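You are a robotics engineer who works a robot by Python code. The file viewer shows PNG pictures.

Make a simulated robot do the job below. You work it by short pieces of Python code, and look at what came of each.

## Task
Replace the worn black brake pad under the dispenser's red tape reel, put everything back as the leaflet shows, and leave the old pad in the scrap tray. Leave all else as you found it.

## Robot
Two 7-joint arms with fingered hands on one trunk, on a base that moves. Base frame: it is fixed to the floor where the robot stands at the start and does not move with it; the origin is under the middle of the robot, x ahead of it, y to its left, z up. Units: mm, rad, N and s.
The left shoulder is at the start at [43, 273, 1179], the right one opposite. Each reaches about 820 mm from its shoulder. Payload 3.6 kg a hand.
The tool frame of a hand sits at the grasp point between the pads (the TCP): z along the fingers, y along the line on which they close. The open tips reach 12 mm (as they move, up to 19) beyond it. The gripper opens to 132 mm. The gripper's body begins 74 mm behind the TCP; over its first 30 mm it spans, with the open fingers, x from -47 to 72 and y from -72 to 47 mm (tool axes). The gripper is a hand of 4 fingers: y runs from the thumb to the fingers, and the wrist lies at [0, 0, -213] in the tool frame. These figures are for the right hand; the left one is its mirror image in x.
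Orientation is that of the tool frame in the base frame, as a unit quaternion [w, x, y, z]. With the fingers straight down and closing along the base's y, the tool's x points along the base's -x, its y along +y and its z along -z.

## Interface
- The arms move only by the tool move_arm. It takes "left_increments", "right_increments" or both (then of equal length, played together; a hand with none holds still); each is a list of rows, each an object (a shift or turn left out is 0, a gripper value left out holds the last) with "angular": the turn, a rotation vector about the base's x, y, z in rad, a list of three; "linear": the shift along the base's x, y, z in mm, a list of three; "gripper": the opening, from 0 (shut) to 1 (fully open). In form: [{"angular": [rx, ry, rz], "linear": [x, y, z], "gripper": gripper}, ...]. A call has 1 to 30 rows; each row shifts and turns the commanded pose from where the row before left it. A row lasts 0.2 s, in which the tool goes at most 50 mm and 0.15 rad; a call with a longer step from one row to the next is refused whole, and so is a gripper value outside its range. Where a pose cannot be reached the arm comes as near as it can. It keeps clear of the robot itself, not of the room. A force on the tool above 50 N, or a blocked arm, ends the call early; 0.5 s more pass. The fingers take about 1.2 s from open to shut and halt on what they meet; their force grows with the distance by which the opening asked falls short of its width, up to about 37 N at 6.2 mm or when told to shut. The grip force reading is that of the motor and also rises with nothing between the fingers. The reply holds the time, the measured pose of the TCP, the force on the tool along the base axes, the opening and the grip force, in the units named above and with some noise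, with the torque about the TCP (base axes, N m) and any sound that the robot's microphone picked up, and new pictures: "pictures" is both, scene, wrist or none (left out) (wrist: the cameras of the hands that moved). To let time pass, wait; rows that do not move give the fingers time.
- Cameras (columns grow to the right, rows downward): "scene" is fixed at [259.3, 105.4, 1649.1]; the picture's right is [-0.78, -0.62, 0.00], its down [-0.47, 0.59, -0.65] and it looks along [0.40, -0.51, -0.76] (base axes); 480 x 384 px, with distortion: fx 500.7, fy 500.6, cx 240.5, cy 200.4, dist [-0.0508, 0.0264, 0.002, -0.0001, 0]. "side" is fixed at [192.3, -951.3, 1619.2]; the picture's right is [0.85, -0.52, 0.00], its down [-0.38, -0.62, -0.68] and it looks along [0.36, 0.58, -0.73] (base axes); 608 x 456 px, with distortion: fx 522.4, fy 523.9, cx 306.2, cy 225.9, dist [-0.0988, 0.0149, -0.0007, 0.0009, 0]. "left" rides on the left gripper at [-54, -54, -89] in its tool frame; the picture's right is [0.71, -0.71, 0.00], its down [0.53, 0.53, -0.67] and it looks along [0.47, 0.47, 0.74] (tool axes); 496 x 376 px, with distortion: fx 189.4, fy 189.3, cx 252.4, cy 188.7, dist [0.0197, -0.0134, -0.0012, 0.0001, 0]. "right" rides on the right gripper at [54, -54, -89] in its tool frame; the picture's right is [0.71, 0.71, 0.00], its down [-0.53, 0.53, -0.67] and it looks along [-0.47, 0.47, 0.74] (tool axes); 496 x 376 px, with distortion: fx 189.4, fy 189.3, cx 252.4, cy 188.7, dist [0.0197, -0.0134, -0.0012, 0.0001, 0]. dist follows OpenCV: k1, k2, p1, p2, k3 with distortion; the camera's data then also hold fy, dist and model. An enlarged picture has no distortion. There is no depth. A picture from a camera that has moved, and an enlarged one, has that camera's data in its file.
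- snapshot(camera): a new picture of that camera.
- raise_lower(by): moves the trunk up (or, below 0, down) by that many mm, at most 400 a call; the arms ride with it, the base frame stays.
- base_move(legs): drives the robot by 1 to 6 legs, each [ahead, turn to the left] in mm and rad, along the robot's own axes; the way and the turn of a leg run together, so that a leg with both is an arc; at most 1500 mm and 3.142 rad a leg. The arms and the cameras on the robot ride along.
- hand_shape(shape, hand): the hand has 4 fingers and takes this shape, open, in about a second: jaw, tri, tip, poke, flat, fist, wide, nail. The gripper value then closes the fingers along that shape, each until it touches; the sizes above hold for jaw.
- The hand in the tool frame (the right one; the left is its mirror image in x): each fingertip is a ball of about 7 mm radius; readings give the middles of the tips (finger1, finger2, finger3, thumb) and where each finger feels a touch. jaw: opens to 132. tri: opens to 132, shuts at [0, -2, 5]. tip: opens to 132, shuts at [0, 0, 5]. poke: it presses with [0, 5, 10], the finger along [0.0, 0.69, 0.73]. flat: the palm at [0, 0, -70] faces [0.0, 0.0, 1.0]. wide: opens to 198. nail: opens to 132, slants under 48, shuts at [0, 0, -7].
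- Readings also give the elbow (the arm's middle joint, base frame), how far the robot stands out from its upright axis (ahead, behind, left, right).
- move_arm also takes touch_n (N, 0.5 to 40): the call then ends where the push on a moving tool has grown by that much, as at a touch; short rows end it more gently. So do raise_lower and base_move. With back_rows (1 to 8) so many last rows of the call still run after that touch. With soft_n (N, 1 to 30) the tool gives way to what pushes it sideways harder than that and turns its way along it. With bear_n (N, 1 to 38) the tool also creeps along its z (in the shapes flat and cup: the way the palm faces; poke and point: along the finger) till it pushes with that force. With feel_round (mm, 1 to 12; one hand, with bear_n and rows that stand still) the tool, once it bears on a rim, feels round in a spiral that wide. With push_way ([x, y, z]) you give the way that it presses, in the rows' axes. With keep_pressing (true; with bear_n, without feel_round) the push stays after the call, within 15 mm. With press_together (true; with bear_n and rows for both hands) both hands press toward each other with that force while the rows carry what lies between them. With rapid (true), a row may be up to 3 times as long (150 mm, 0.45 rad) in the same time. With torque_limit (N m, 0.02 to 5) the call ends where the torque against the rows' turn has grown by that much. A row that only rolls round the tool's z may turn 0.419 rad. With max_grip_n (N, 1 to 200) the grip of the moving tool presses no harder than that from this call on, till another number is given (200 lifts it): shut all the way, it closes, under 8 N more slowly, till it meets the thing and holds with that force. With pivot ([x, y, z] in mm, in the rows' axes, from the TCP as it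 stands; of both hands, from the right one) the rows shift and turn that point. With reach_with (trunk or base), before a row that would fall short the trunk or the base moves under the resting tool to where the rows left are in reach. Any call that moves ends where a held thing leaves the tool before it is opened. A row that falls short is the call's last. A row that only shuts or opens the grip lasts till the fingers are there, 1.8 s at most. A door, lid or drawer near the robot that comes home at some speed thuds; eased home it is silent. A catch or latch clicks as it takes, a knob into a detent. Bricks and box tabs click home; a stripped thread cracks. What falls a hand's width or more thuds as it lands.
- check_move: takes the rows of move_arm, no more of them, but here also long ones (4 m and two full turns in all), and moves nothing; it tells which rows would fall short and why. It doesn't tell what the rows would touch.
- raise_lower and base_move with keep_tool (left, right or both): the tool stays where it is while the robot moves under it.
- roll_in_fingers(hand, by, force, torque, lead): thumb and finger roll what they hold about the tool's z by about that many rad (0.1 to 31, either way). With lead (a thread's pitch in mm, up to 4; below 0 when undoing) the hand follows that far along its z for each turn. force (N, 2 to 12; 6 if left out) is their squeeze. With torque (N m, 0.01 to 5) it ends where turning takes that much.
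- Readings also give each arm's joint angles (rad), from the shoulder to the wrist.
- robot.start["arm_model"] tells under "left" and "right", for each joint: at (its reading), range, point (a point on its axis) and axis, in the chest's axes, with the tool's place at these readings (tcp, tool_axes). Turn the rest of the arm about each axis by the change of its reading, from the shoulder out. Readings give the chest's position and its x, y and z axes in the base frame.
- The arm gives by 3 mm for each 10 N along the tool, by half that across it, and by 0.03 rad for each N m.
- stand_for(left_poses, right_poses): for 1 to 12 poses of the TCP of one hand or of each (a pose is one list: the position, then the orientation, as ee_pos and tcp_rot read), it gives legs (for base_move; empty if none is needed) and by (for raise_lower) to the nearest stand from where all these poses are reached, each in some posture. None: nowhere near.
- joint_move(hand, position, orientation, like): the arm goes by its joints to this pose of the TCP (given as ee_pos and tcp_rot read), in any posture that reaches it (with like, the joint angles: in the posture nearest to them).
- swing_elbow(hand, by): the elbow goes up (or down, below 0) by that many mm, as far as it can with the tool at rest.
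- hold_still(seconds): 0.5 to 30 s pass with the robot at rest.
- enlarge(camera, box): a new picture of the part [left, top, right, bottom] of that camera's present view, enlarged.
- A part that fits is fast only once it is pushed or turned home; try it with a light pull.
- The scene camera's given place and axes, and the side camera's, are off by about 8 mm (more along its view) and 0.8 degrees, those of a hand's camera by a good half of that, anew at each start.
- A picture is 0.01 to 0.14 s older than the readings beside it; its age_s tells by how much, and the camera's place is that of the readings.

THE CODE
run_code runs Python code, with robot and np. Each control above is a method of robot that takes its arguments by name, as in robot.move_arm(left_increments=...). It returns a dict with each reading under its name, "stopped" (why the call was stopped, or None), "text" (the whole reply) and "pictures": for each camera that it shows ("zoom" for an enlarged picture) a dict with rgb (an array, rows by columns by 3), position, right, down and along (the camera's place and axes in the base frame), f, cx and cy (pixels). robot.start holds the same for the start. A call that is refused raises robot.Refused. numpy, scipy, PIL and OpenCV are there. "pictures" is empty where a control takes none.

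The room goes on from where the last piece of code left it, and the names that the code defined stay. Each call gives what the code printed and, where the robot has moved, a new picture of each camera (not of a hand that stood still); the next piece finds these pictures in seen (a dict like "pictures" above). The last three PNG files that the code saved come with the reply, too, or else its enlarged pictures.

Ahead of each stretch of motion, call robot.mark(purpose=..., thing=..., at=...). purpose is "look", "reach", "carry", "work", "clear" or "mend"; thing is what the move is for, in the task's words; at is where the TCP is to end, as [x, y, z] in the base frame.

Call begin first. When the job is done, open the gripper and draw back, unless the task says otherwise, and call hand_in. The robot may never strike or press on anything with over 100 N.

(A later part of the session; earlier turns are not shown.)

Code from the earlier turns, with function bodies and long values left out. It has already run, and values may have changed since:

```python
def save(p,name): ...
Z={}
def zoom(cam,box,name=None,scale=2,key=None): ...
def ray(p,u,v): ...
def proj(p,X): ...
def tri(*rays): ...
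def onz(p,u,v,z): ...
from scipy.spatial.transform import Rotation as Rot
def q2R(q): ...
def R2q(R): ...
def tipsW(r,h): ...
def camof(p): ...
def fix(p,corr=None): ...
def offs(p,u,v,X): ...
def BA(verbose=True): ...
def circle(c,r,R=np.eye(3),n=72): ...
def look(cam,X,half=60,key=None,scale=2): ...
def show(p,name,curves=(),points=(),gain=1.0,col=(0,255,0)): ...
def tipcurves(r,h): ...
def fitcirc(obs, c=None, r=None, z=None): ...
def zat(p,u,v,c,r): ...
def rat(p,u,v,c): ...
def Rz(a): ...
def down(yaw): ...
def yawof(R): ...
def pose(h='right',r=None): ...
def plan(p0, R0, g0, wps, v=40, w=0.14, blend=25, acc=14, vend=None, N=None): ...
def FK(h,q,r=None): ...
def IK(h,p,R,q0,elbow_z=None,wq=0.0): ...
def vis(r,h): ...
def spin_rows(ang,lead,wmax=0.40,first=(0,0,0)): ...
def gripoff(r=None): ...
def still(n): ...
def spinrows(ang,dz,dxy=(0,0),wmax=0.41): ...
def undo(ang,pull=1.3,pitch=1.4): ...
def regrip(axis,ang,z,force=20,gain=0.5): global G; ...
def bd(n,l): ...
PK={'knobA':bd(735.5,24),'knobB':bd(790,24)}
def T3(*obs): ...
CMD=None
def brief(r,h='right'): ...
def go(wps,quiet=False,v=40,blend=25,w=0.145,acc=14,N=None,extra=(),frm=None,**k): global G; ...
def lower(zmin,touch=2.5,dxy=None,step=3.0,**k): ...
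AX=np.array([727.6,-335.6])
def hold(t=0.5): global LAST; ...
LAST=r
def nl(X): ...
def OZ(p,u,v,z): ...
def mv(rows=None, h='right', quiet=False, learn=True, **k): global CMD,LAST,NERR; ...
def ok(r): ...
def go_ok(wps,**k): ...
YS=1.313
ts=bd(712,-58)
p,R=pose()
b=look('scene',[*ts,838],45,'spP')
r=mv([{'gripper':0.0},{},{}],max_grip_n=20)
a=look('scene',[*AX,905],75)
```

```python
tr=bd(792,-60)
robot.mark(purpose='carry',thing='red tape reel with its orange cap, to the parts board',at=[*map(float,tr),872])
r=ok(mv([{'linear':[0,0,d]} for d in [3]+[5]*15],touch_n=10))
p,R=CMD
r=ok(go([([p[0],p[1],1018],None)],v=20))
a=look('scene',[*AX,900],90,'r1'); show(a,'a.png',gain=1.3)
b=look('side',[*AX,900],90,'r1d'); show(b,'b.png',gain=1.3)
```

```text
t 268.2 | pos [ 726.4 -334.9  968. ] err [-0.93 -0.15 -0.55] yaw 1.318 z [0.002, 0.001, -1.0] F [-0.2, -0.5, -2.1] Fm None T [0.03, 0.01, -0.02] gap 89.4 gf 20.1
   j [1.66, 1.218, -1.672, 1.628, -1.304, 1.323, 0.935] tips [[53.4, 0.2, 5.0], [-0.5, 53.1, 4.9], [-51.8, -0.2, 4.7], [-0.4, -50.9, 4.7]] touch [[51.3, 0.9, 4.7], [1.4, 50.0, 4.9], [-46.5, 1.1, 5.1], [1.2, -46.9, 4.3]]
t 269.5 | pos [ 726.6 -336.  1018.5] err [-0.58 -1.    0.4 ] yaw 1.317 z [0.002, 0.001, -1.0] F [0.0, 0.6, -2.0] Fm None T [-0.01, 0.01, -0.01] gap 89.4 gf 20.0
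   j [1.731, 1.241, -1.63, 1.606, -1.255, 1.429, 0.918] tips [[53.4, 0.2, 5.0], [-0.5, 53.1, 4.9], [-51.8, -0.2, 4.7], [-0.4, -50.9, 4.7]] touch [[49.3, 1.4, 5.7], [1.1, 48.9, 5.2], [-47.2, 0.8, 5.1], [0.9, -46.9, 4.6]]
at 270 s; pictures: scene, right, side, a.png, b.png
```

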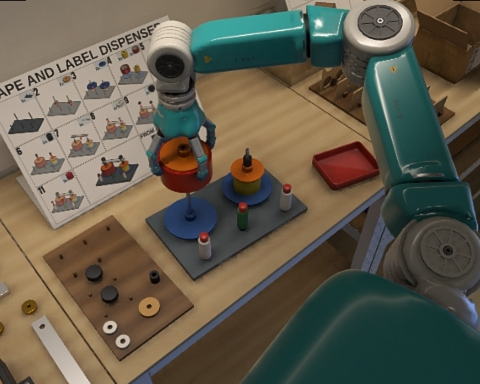

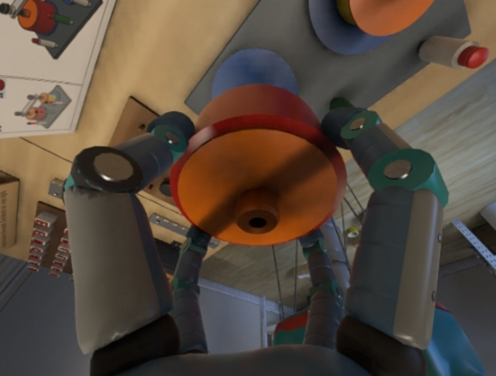

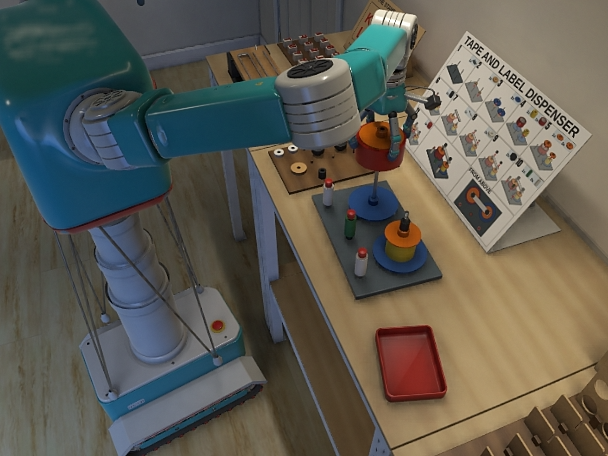

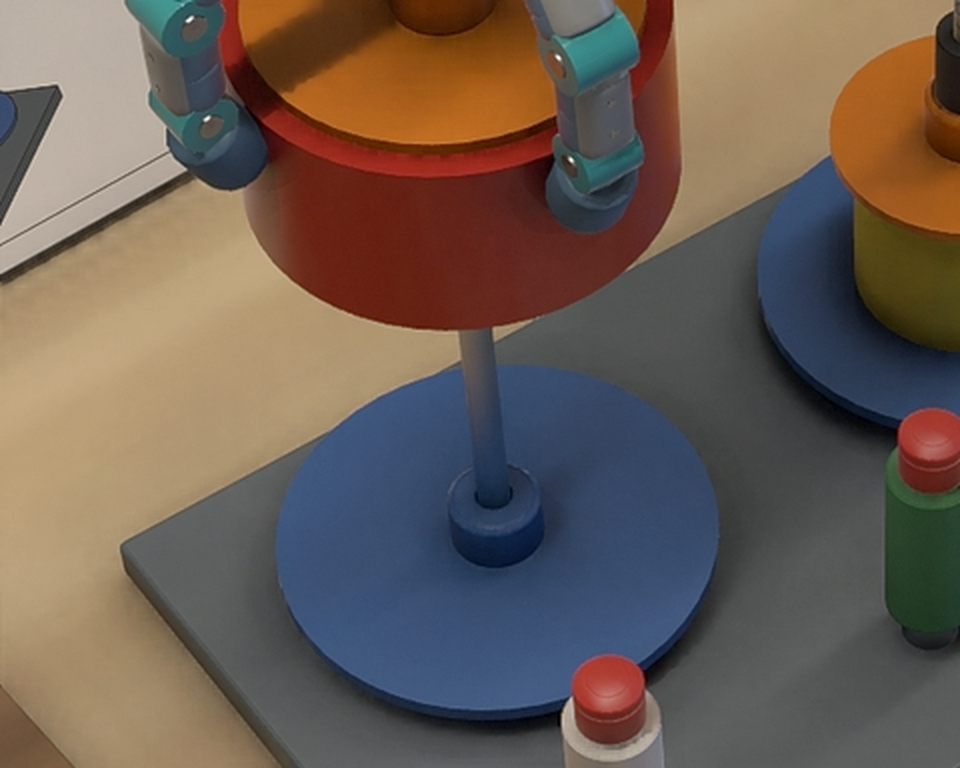

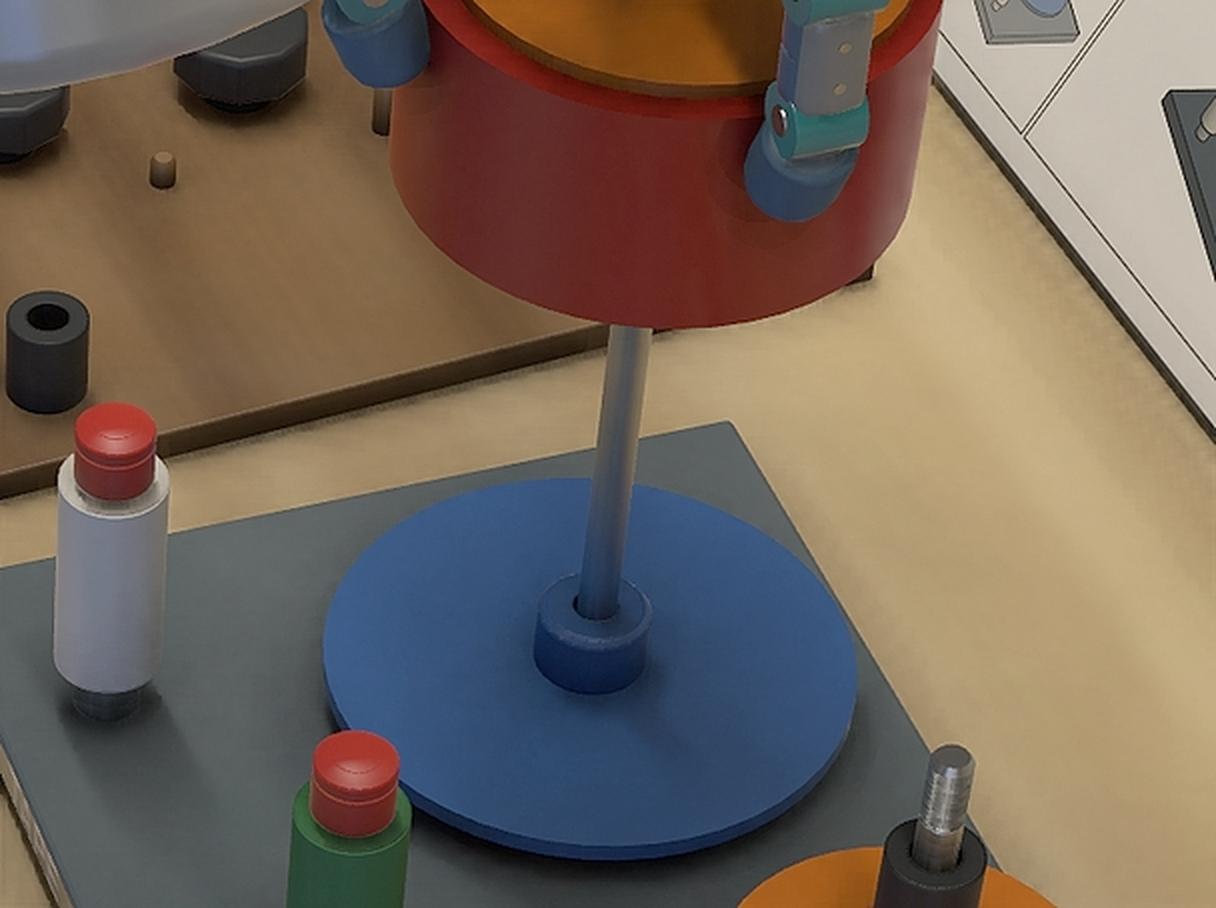

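```python
r=ok(go([([tr[0]-2,tr[1]-3,1015],None),([*tr,886],None)],blend=[35],v=32))
r=lower(866,touch=3.5)
p,R=pose(); PK['reel_at']=p+R@gripoff(); print(PK['reel_at'])
b=look('side',[*tr,850],80); show(b,'b.png',gain=1.3)
fitcirc.z0=858
print('hub top',fitcirc([(Z['r1d'],537,607),(Z['r1d'],653,612),(Z['r1d'],595,646),(Z['r1'],448,502),(Z['r1'],543,497),(Z['r1'],495,535)]))
fitcirc.z0=846
print('disc top',fitcirc([(Z['r1d'],323,650),(Z['r1d'],857,680),(Z['r1d'],600,846),(Z['r1d'],560,478),(Z['r1'],276,545),(Z['r1'],719,530),(Z['r1'],500,709),(Z['r1'],510,364)]))
print('hub bottom',zat(Z['r1d'],590,693,AX,11.5),'disc bottom',zat(Z['r1d'],600,860,AX,53.6))
```

```text
t 272.2 | pos [ 767.  -207.9  887.1] err [ 0.14 -0.78  0.92] yaw 1.317 z [0.003, 0.002, -1.0] F [-0.3, 0.7, -1.6] Fm None T [0.0, 0.02, 0.02] gap 89.3 gf 19.9
   j [1.613, 0.796, -1.737, 1.388, -1.33, 1.183, 1.098] tips [[53.4, 0.2, 5.0], [-0.5, 53.1, 4.9], [-51.8, -0.2, 4.7], [-0.4, -50.9, 4.7]] touch [[49.4, 1.1, 5.4], [1.1, 49.2, 5.2], [-46.7, 0.7, 4.9], [1.0, -46.6, 4.3]]
t 274.3 | pos [ 765.6 -207.5  871.4] err [0. 0. 0.] yaw 1.318 z [0.002, 0.001, -1.0] F [0.2, -0.2, 0.8] Fm None T [0.01, 0.05, -0.02] gap 88.9 gf 20.3
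   j [1.587, 0.778, -1.744, 1.368, -1.344, 1.164, 1.096] tips [[53.4, 0.2, 5.0], [-0.5, 53.1, 4.9], [-51.8, -0.2, 4.7], [-0.4, -50.9, 4.7]] touch [[50.3, 0.8, 5.2], [0.7, 48.7, 5.7], [-47.0, 1.7, 5.0], [0.8, -46.6, 4.6]]
   STOP stopped in row 8 (right hand): the force on the tool changed by as much as was asked; the commanded pose now lies on the row's line, as far along as the tool got
[ 764.33 -208.    871.4 ]
hub top (array([ 727.84, -335.7 ,  860.08]), np.float64(11.58), array([-0.1,  0.2, -0.2, -0.3,  0. ,  0.3]))
disc top (array([ 728.16, -335.84,  846.5 ]), np.float64(53.97), array([ 0. , -0.1,  0. , -0. ,  0. , -0.1,  0. ,  0.1]))
hub bottom 847.2229901844071 disc bottom 842.260262841642
at 274 s; pictures: scene, right, side, b.png
```

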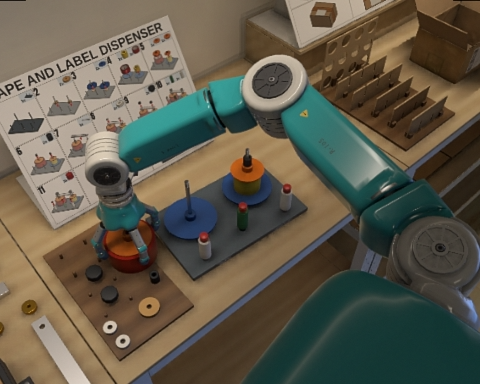

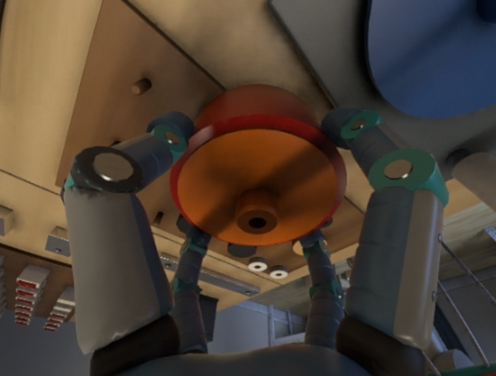

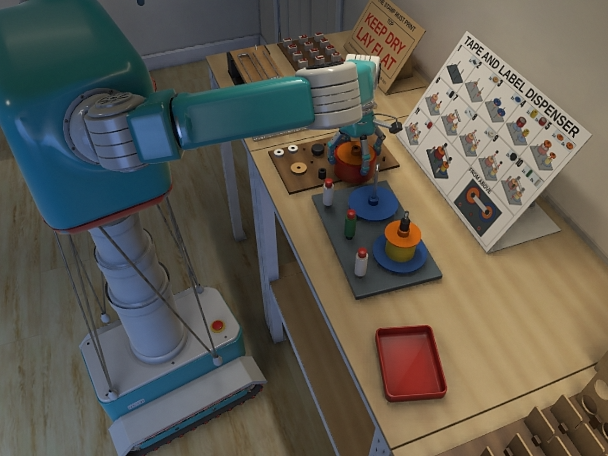

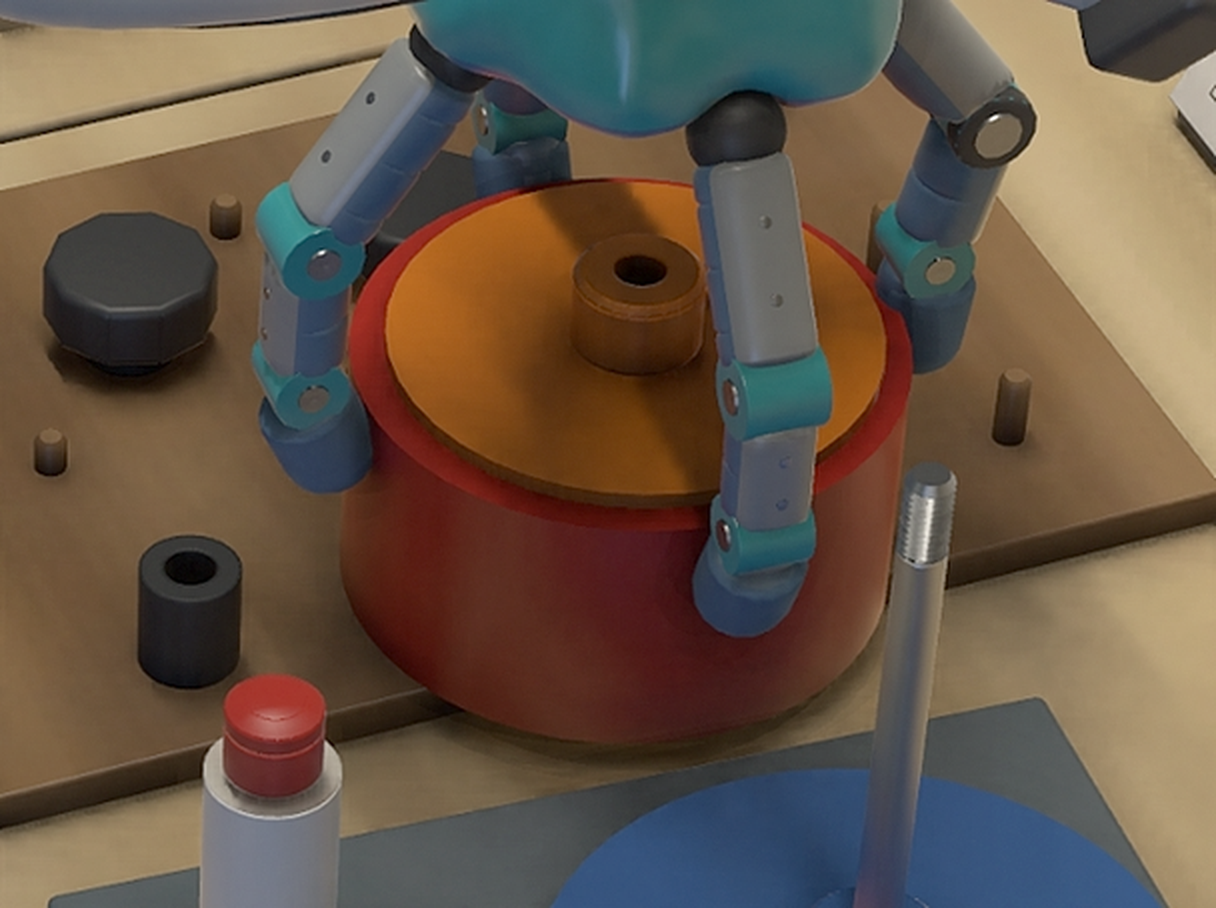

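```python
def tilted(az,th):
    # thumb and finger3 are the two low fingers; the hand's body lies toward azimuth az
    e=np.array([np.cos(az),np.sin(az),0]); upv=np.array([0,0,1.])
    z=-(np.sin(th)*e+np.cos(th)*upv); u=np.cos(th)*e-np.sin(th)*upv
    c=np.cross(z,u)
    x=(-u+c)/np.sqrt(2); y=(-u-c)/np.sqrt(2)
    R=np.stack([x,y,z],1); assert np.linalg.det(R)>0.99, np.linalg.det(R)
    return R
UT=np.array([-1,-1,0])/np.sqrt(2)
def tcp_for(X,R,u,zt=4.8): return np.array(X)-R@(UT*u+np.array([0,0,zt]))
print(yawof(tilted(np.radians(105),0)))
q=np.array(LAST['right_joint angles'])
td=bd(805,-480); tray=np.array([561,-674.])
for name,X,az,th,u in [('hub',[*AX,854],105,45,18),('hub',[*AX,854],115,45,18),('hub up',[*AX,985],108,45,18),('park',[*td,833],150,45,18),('park',[*td,833],120,45,18),('pad',[*AX,840],108,49,25),('tray',[*tray,835],120,49,25),('tray',[*tray,835],150,49,25),('newpad',[655,-141.7,835],180,49,25)]:
    R=tilted(np.radians(az),np.radians(th)); p=tcp_for(X,R,u)
    for ez in [1150,1250]:
        qq,e=IK('right',p,R,np.array([1.6,1.0,-1.7,1.6,-1.3,1.2,-0.4]),ez); J=FK('right',qq)[2]
        print(name,az,ez,qq,round(e,1),np.round(J[3][0]),np.round(J[5][0]))
```

```text
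2.6179938779914944
hub 105 1150 [ 1.41  0.84 -1.68  1.67 -2.11  1.74  0.16] 0.0 [ 555. -419. 1150.] [ 691. -199. 1021.]
hub 105 1250 [ 1.85  0.62 -2.36  1.66 -1.7   1.25  0.32] 0.0 [ 574. -331. 1250.] [ 691. -199. 1021.]
hub 115 1150 [ 1.39  0.89 -1.67  1.78 -2.22  1.7   0.07] 0.0 [ 546. -436. 1150.] [ 668. -208. 1021.]
hub 115 1250 [ 1.84  0.7  -2.31  1.77 -1.89  1.26  0.3 ] 0.0 [ 569. -354. 1250.] [ 668. -208. 1021.]
hub up 108 1150 [ 1.46  0.98 -1.36  1.82 -2.08  2.01 -0.05] 0.1 [ 537. -449. 1187.] [ 684. -201. 1152.]
hub up 108 1250 [ 1.73  0.98 -1.73  1.82 -1.89  1.79  0.05] 0.0 [ 537. -430. 1250.] [ 684. -201. 1152.]
park 150 1150 [ 0.51  1.59 -1.    1.7  -2.57  0.66 -0.88] 0.0 [ 334. -588. 1150.] [ 579. -551. 1000.]
park 150 1250 [ 1.54  1.54 -2.34  1.69 -2.86  0.49 -0.23] 0.2 [ 398. -560. 1226.] [ 579. -551. 1000.]
park 120 1150 [ 0.9   1.47 -1.37  1.66 -2.49  1.11 -0.45] 0.0 [ 393. -569. 1150.] [ 631. -500. 1000.]
park 120 1250 [ 1.71  1.27 -2.57  1.64 -2.37  0.78  0.02] 0.0 [ 470. -512. 1240.] [ 631. -500. 1000.]
pad 108 1150 [ 1.43  0.81 -1.76  1.67 -2.16  1.73  0.18] 0.0 [ 559. -411. 1150.] [ 682. -195. 1002.]
pad 108 1250 [ 1.88  0.52 -2.47  1.66 -1.7   1.19  0.38] 0.0 [ 578. -301. 1250.] [ 682. -195. 1002.]
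tray 120 1150 [-0.34  1.6  -0.21  1.94 -2.74  1.08 -0.47] 0.0 [ 247. -596. 1150.] [ 487. -546.  997.]
tray 120 1250 [ 1.66  1.75 -2.57  1.96 -2.84  0.91  0.05] 0.0 [ 333. -576. 1240.] [ 487. -546.  997.]
tray 150 1150 [ 1.77  2.04 -2.57  1.89 -2.86  0.37 -0.61] 24.8 [ 247. -581. 1234.] [ 446. -607. 1026.]
tray 150 1250 [ 1.77  2.04 -2.57  1.89 -2.86  0.37 -0.61] 24.8 [ 247. -581. 1234.] [ 446. -607. 1026.]
newpad 180 1150 [ 1.48  0.7  -1.92  2.23 -2.8   1.49 -0.16] 0.0 [ 572. -379. 1150.] [ 507. -142.  997.]
newpad 180 1250 [ 1.91  0.41 -2.36  2.22 -2.69  1.26  0.36] 0.0 [ 579. -262. 1250.] [ 507. -142.  997.]
at 274 s; pictures: none, as the robot has not moved
```

```python
def tilted(az,th):
    # finger2 and finger3 are the two low fingers, the camera is on top; the hand's body lies toward azimuth az (degrees)
    az=np.radians(az); th=np.radians(th)
    e=np.array([np.cos(az),np.sin(az),0]); upv=np.array([0,0,1.])
    z=-(np.sin(th)*e+np.cos(th)*upv); u=np.cos(th)*e-np.sin(th)*upv
    c=np.cross(u,z)
    x=(-u+c)/np.sqrt(2); y=(u+c)/np.sqrt(2)
    R=np.stack([x,y,z],1); assert np.linalg.det(R)>0.99, np.linalg.det(R)
    return R
UT=np.array([-1,1,0])/np.sqrt(2); CT=np.array([1,1,0])/np.sqrt(2)
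print(yawof(tilted(105,0)))
RH=tilted(106,45)
p,R=CMD
wps=[([p[0],p[1],925],None),([p[0]-5,p[1]-25,1000],None,None),(tcp_for([*AX,990],RH,18),RH,50/132),(tcp_for([*AX,875],RH,18),None,None,25)]
rows=plan(p,R,118/132,wps,blend=[10,40,20]); print(len(rows),robot.check_move(right_increments=rows)['text'])
RP=tilted(140,45)
wps2=wps+[(tcp_for([*AX,854],RH,18),None),(tcp_for([*AX,990],RH,18),None),(tcp_for([*td,990],RP,18),RP),(tcp_for([*td,833],RP,18),None)]
def longrows(p,R,wps):
    rows=[]
    for wp in wps:
        R1=wp[1] if len(wp)>1 and wp[1] is not None else R
        rows.append({'linear':(np.array(wp[0])-p).tolist(),'angular':Rot.from_matrix(R1@R.T).as_rotvec().tolist()}); p=np.array(wp[0],float); R=R1
    return rows
print(robot.check_move(right_increments=longrows(p,R,wps2))['text'])
RD2=tilted(106,49); RT=tilted(110,49)
wps3=wps2+[(tcp_for([*td,990],RP,18),None),(tcp_for([*AX,990],RD2,25),RD2),(tcp_for([*AX,840],RD2,25),None),(tcp_for([*AX,990],RD2,25),None),(tcp_for([*tray,990],RT,25),RT),(tcp_for([*tray,840],RT,25),None)]
print(robot.check_move(right_increments=longrows(p,R,wps3))['text'])
```

```text
1.0471975511965979
16 every row is in reach
right fingertips at the last pose, as now bent (base frame): [[704.0, -383.0, 913.0], [690.0, -332.0, 860.0], [761.0, -313.0, 861.0], [774.0, -362.0, 912.0]]
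every row is in reach
right fingertips at the last pose, as now bent (base frame): [[709.0, -675.0, 871.0], [668.0, -641.0, 818.0], [717.0, -586.0, 819.0], [755.0, -619.0, 870.0]]
every row is in reach
right fingertips at the last pose, as now bent (base frame): [[541.0, -725.0, 886.0], [525.0, -678.0, 829.0], [594.0, -655.0, 830.0], [610.0, -699.0, 885.0]]
at 274 s; pictures: scene, side
```

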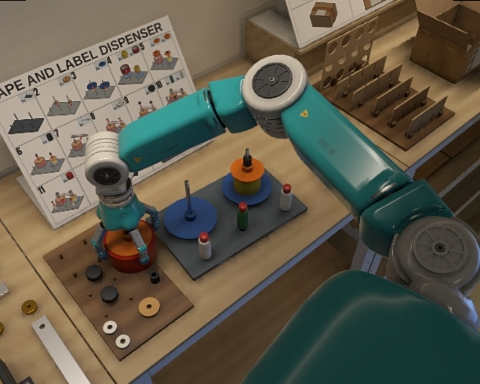

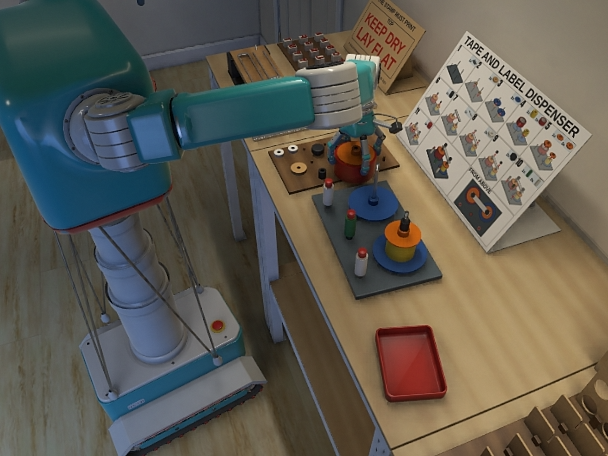

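```python
p,R=pose()
robot.mark(purpose='clear',thing='red tape reel on the parts board',at=[float(p[0]),float(p[1]),925])
r=mv([{'gripper':116/132},{}],quiet=True); G=116/132
robot.mark(purpose='reach',thing='blue disc under the red tape reel',at=[*map(float,tcp_for([*AX,854],RH,18))])
r=go_ok([([p[0],p[1],925],None),([p[0]-5,p[1]-25,1005],None,60/132),(tcp_for([*AX,998],RH,18),RH,50/132),(tcp_for([*AX,975],RH,18),None,None,20)],blend=[10,40,15],extra=still(1))
Tn=tipsW(r,'right'); print(Tn)
b=look('side',[*AX,985],70); show(b,'b.png',gain=1.3,points=Tn)
w=zoom('right',[170,110,340,260],key='wt1'); show(w,'c.png',points=[[*AX,954.6],[*AX,860],Tn[1],Tn[2]],gain=1.3)
```

```text
t 278.9 | pos [ 732.1 -344.9  991.3] err [ 0.96 -0.16  0.09] yaw 0.887 z [0.19, -0.683, -0.705] F [-0.6, -0.2, -0.5] Fm None T [-0.01, 0.0, -0.02] gap 51.1 gf 0.1
   j [1.911, 0.902, -2.014, 1.778, -1.744, 1.606, 1.695] tips [[31.6, -0.3, 5.6], [-0.2, 32.2, 4.9], [-31.5, 0.0, 5.0], [-1.1, -32.8, 5.0]] touch None
[[ 716.14 -369.99 1003.37]
 [ 706.87 -338.77  971.64]
 [ 750.26 -327.2   971.95]
 [ 760.41 -357.09 1003.63]]
at 279 s; pictures: scene, right, side, b.png, c.png
```

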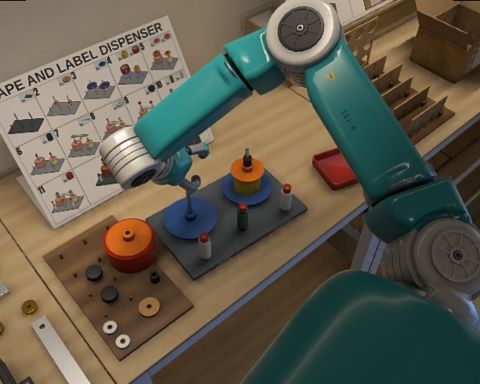

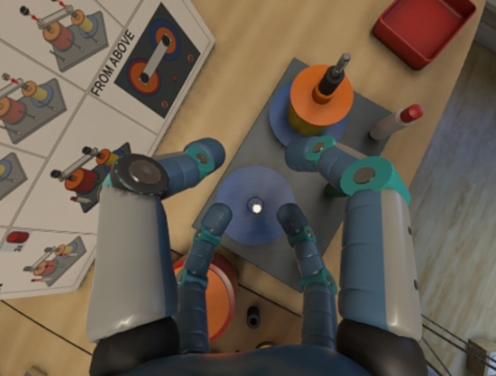

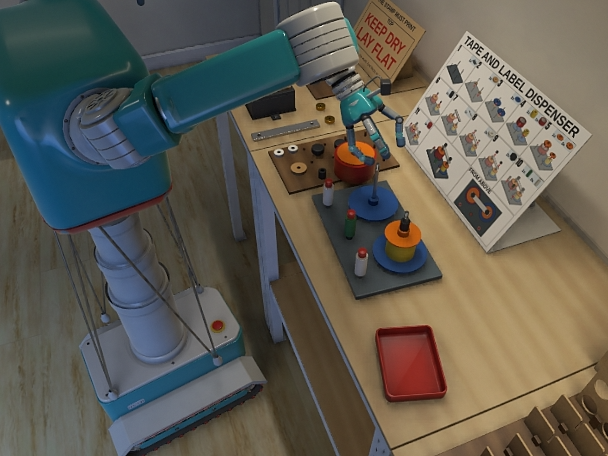

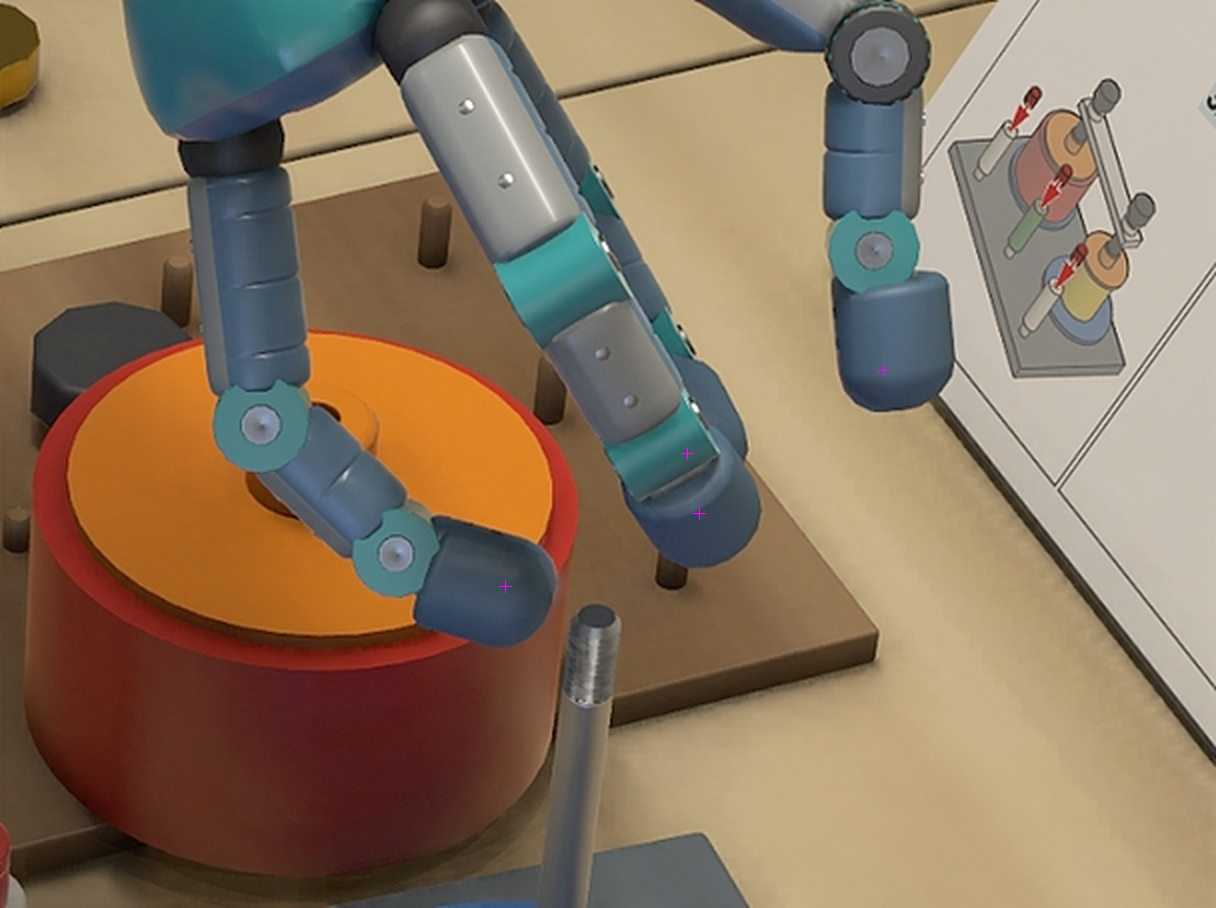

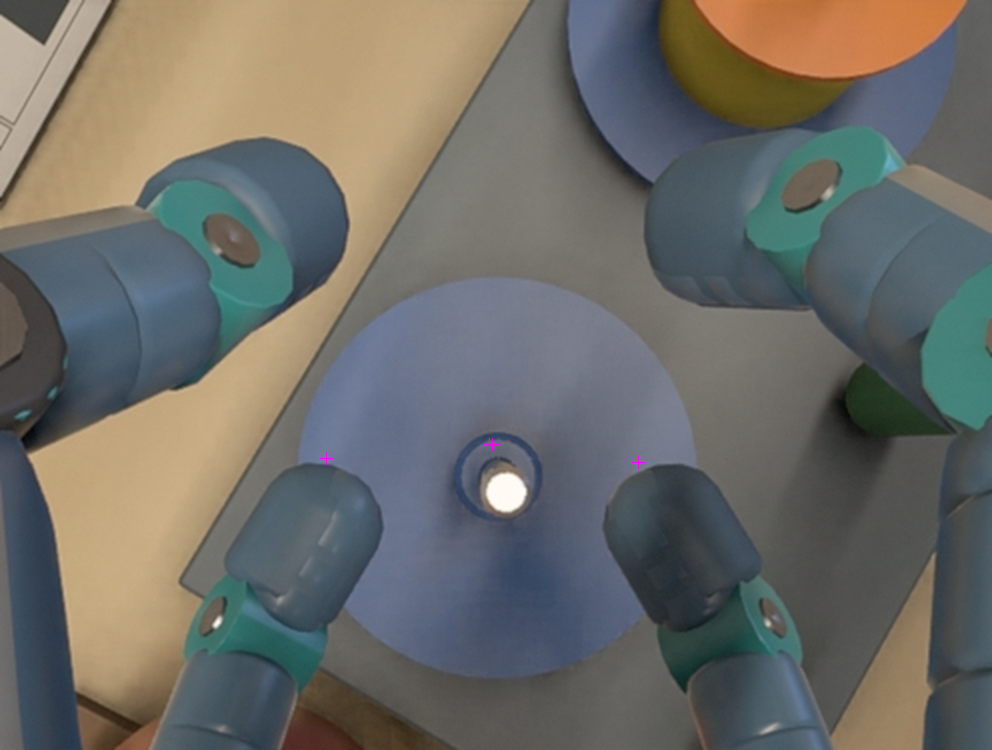

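```python
r=go([(tcp_for([*AX,866],RH,17),None,46/132)],v=5,acc=5,touch_n=4)
assert not r['stopped']
Tn=tipsW(r,'right'); print(Tn)
b=look('side',[*AX,900],85); show(b,'b.png',gain=1.3,points=Tn)
w=zoom('right',[170,130,340,280],key='wt2'); show(w,'c.png',points=[[*AX,954.6],[*AX,860],Tn[1],Tn[2]],gain=1.3)
```

```text
t 283.9 | pos [ 728.9 -343.3  880.4] err [-0.72  0.4  -0.68] yaw 0.887 z [0.19, -0.683, -0.705] F [-0.3, 1.2, -0.3] Fm None T [-0.01, 0.02, -0.01] gap 46.9 gf 0.0
   j [1.707, 0.771, -2.073, 1.691, -1.869, 1.487, 1.836] tips [[29.6, -0.1, 5.8], [-0.2, 29.7, 4.9], [-30.2, 0.6, 5.2], [-0.8, -29.5, 5.5]] touch None
[[ 713.91 -367.13  891.22]
 [ 705.71 -337.9   861.99]
 [ 745.89 -326.43  861.27]
 [ 754.45 -355.08  890.88]]
at 284 s; pictures: scene, right, side, b.png, c.png
```

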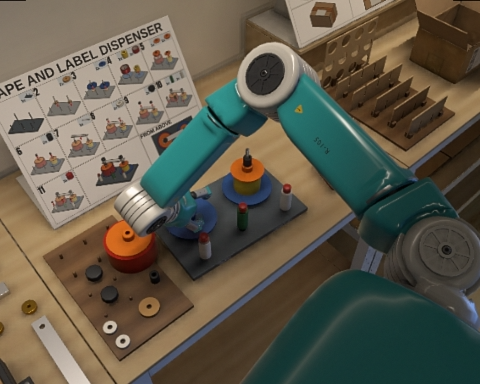

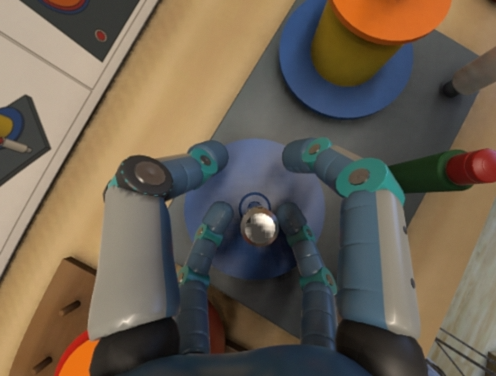

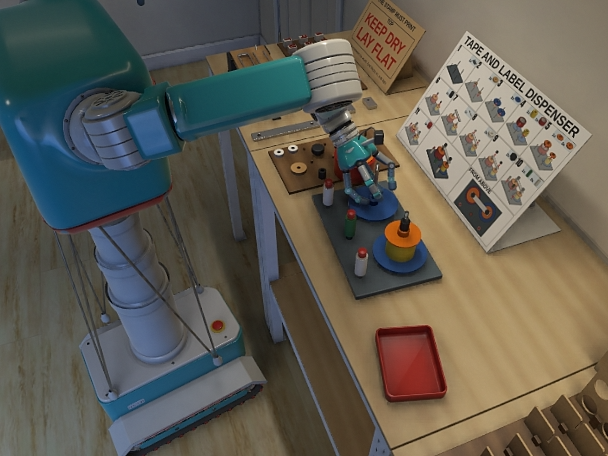

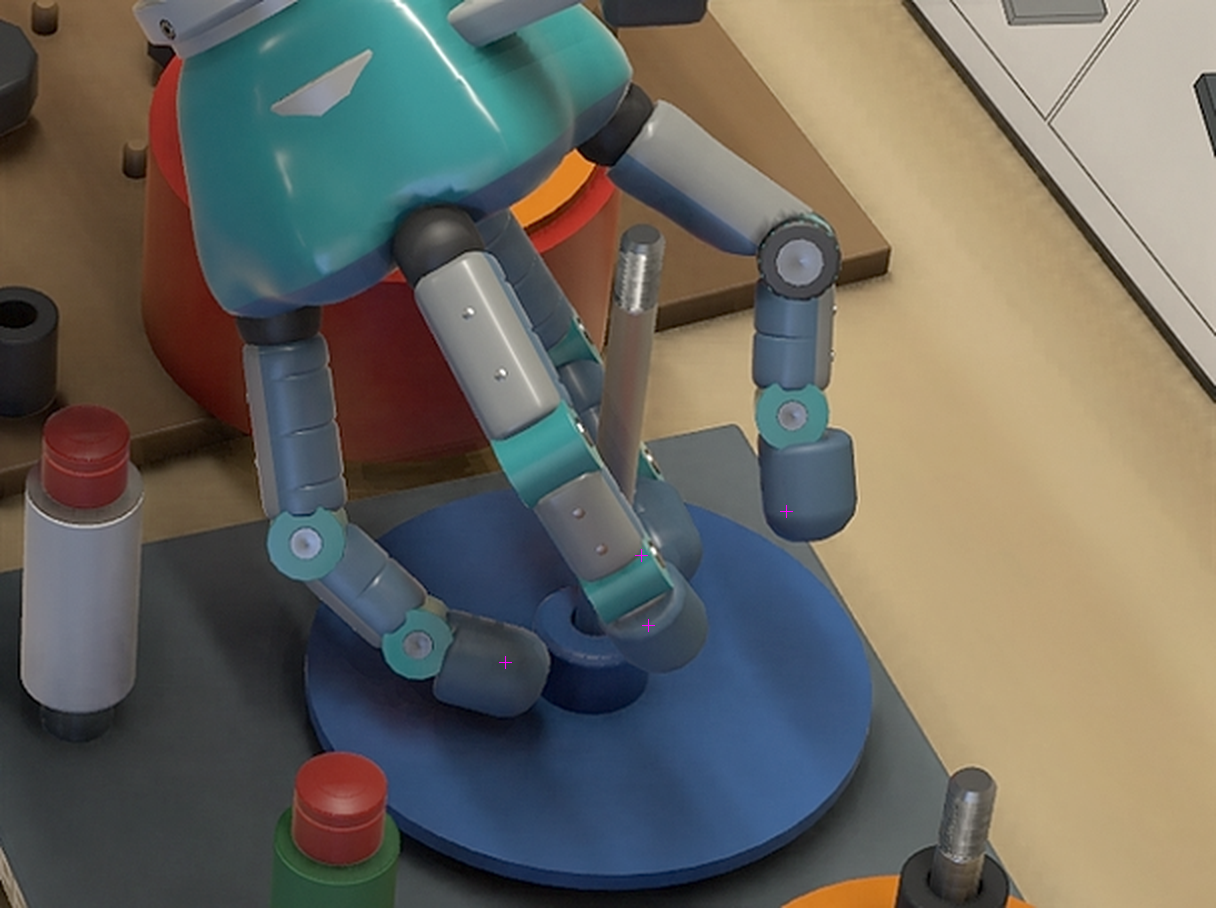

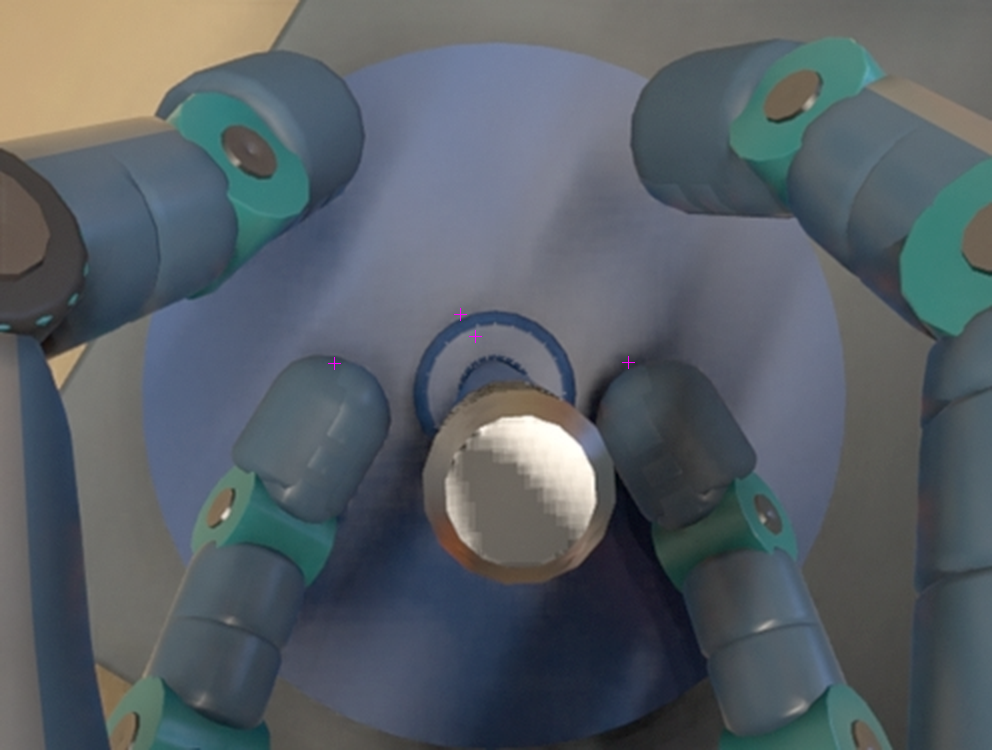

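```python
p,R=pose()
r=lower(p[2]-11,touch=2.0,step=2.2)
Tn=tipsW(r,'right'); print(Tn)
assert 851<Tn[1:3,2].mean()<856
r=mv([{'gripper':0.0},{},{}],max_grip_n=10); G=0.0
Tn=tipsW(r,'right'); print(Tn)
b=look('side',[*AX,870],55); show(b,'b.png',gain=1.3,points=Tn)
w=zoom('right',[190,150,320,260],key='wt3'); show(w,'c.png',gain=1.3)
```

```text
t 285.6 | pos [ 729.1 -342.5  871. ] err [0. 0. 0.] yaw 0.890 z [0.19, -0.679, -0.709] F [0.6, 0.9, 3.1] Fm None T [0.05, 0.04, 0.03] gap 45.5 gf 0.1
   j [1.688, 0.759, -2.075, 1.679, -1.88, 1.478, 1.843] tips [[29.6, -0.1, 5.8], [-0.1, 29.0, 4.9], [-29.2, 0.7, 4.6], [-0.8, -29.5, 5.5]] touch [None, [-4.3, 33.9, 8.8], [-33.9, 3.9, 8.6], None]
   STOP stopped in row 5 (right hand): the force on the tool changed by as much as was asked; the commanded pose now lies on the row's line, as far along as the tool got
[[ 714.14 -366.4   881.71]
 [ 706.4  -337.3   853.03]
 [ 745.32 -325.76  852.81]
 [ 754.67 -354.31  881.39]]
t 291.2 | pos [ 728.8 -342.4  870.9] err [-0.3  0.1 -0.1] yaw 0.889 z [0.192, -0.682, -0.706] F [-3.2, 0.9, -1.2] Fm [-1.07, 0.16, -0.49] T [0.03, -0.02, 0.01] gap 10.5 gf 10.1
   j [1.688, 0.759, -2.075, 1.679, -1.88, 1.48, 1.843] tips [[6.8, -0.2, 5.1], [0.1, 18.9, 4.6], [-22.1, 0.1, 4.1], [-0.5, -3.6, 4.2]] touch [None, [-2.9, 16.8, 5.0], [-19.2, 2.9, 4.4], None]
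[[ 726.23 -350.51  870.81]
 [ 714.2  -340.15  858.24]
 [ 741.55 -330.31  856.88]
 [ 732.82 -345.97  869.49]]
at 293 s; pictures: scene, right, side, b.png, c.png
```

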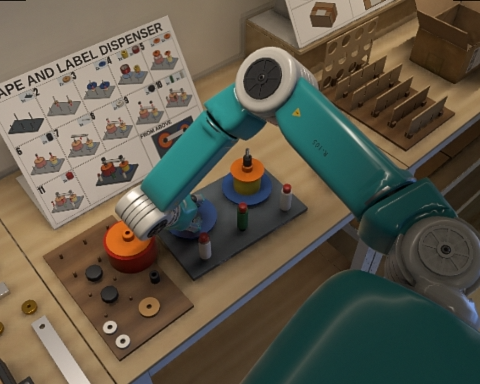

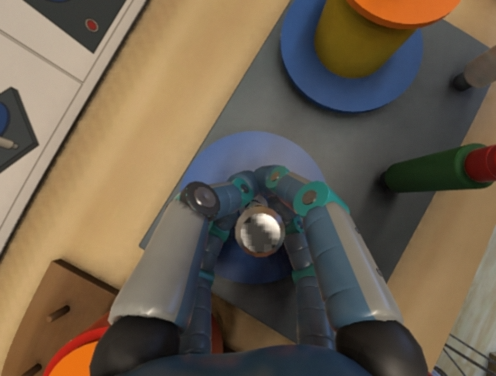

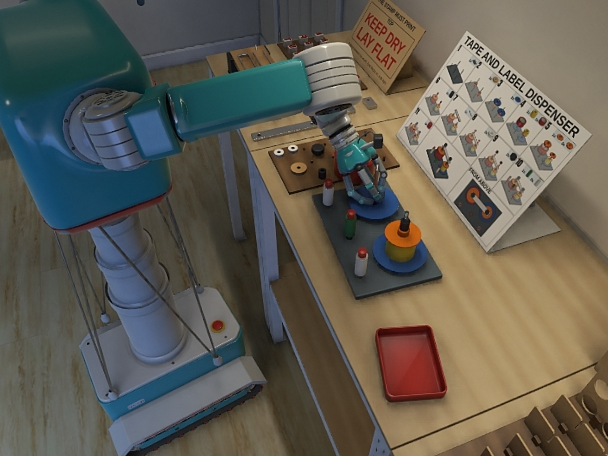

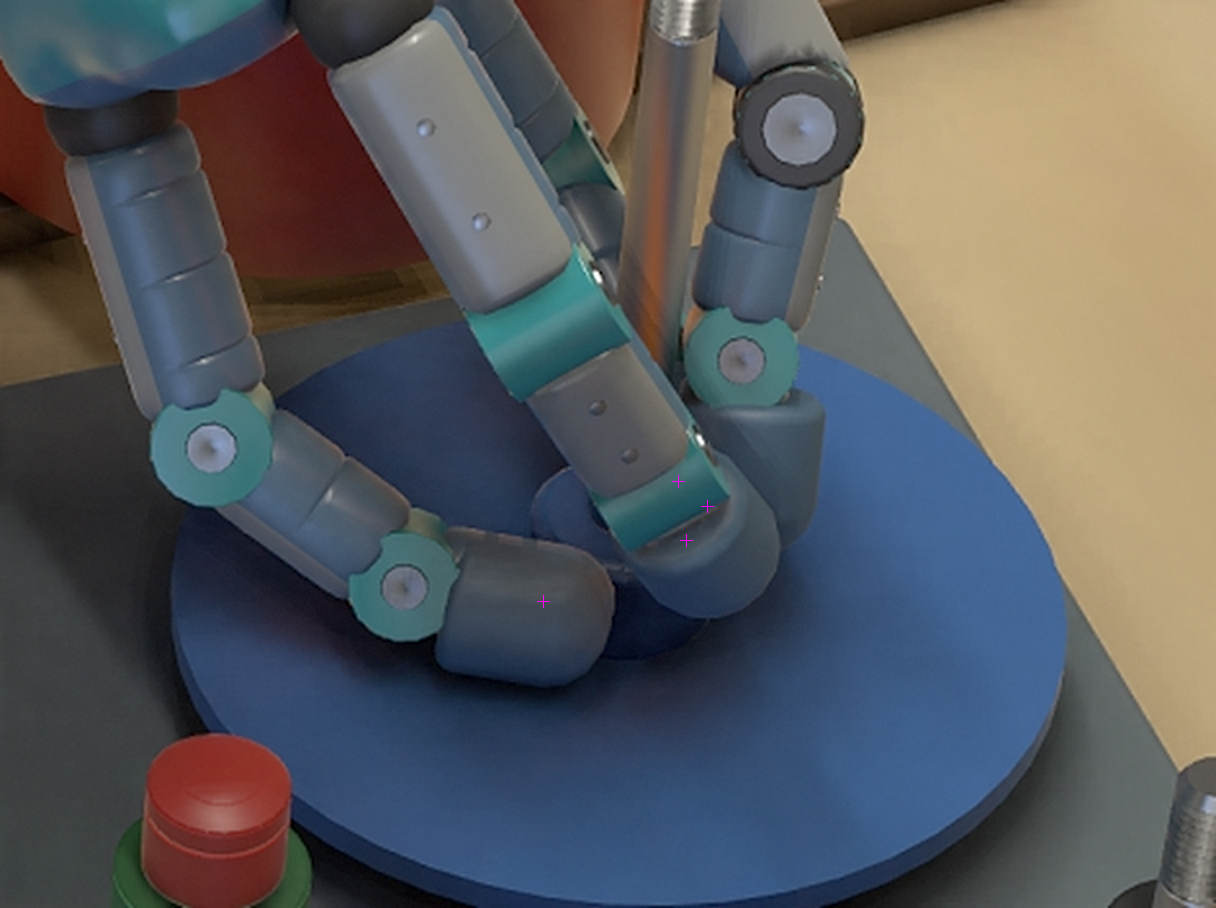

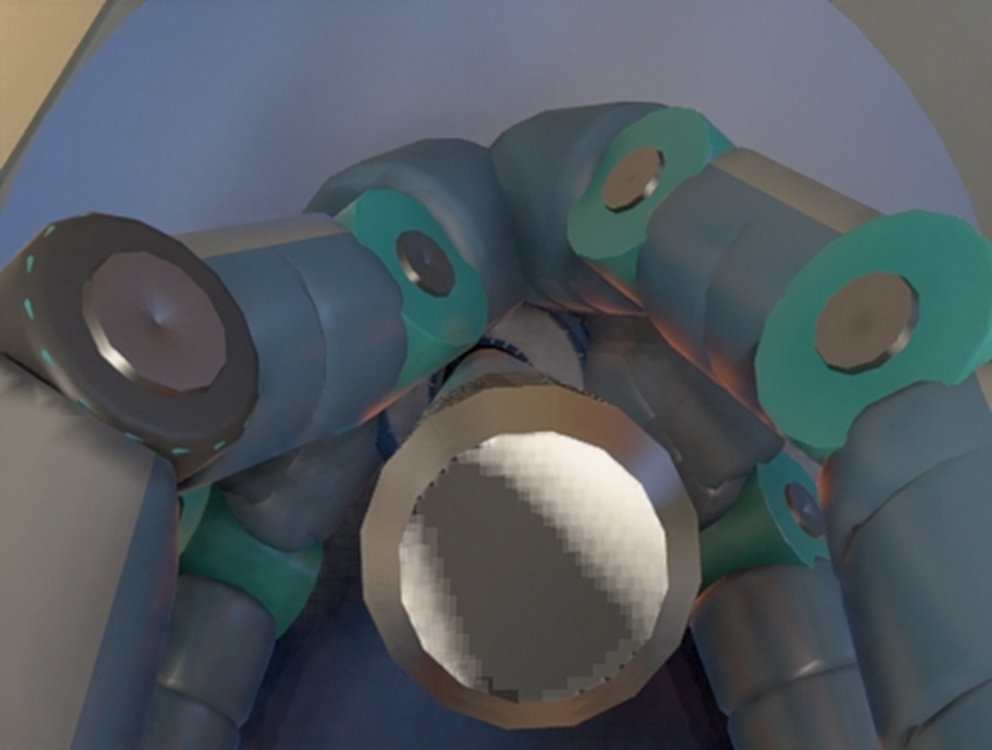

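```python
robot.mark(purpose='carry',thing='blue disc, to the free bench right of the dispenser',at=[*map(float,tcp_for([*td,833],RP,15))])
r=mv([{'linear':[0,0,d]} for d in [2,3,5,5,5,5]]+still(1),touch_n=6)
Tn=tipsW(r,'right'); print(Tn)
b=look('side',[*AX,870],60,'d1d'); show(b,'b.png',gain=1.3,points=Tn)
a=look('scene',[*AX,870],60,'d1'); show(a,'a.png',gain=1.3,points=Tn)
```

```text
t 295.9 | pos [ 730.7 -342.2  895.4] err [ 0.8   0.15 -0.3 ] yaw 0.892 z [0.192, -0.68, -0.708] F [-1.2, 0.7, -1.8] Fm None T [0.05, 0.03, 0.05] gap 10.1 gf 9.5
   j [1.733, 0.794, -2.061, 1.716, -1.857, 1.506, 1.82] tips [[6.8, -0.2, 5.1], [0.1, 18.9, 4.6], [-22.1, 0.1, 4.1], [-0.5, -3.6, 4.2]] touch [None, [-2.7, 17.4, 5.5], [-18.5, 3.0, 3.6], None]
[[ 728.15 -350.31  895.3 ]
 [ 716.08 -339.94  882.77]
 [ 743.41 -330.07  881.38]
 [ 734.72 -345.76  893.97]]
at 298 s; pictures: scene, right, side, b.png, a.png
```

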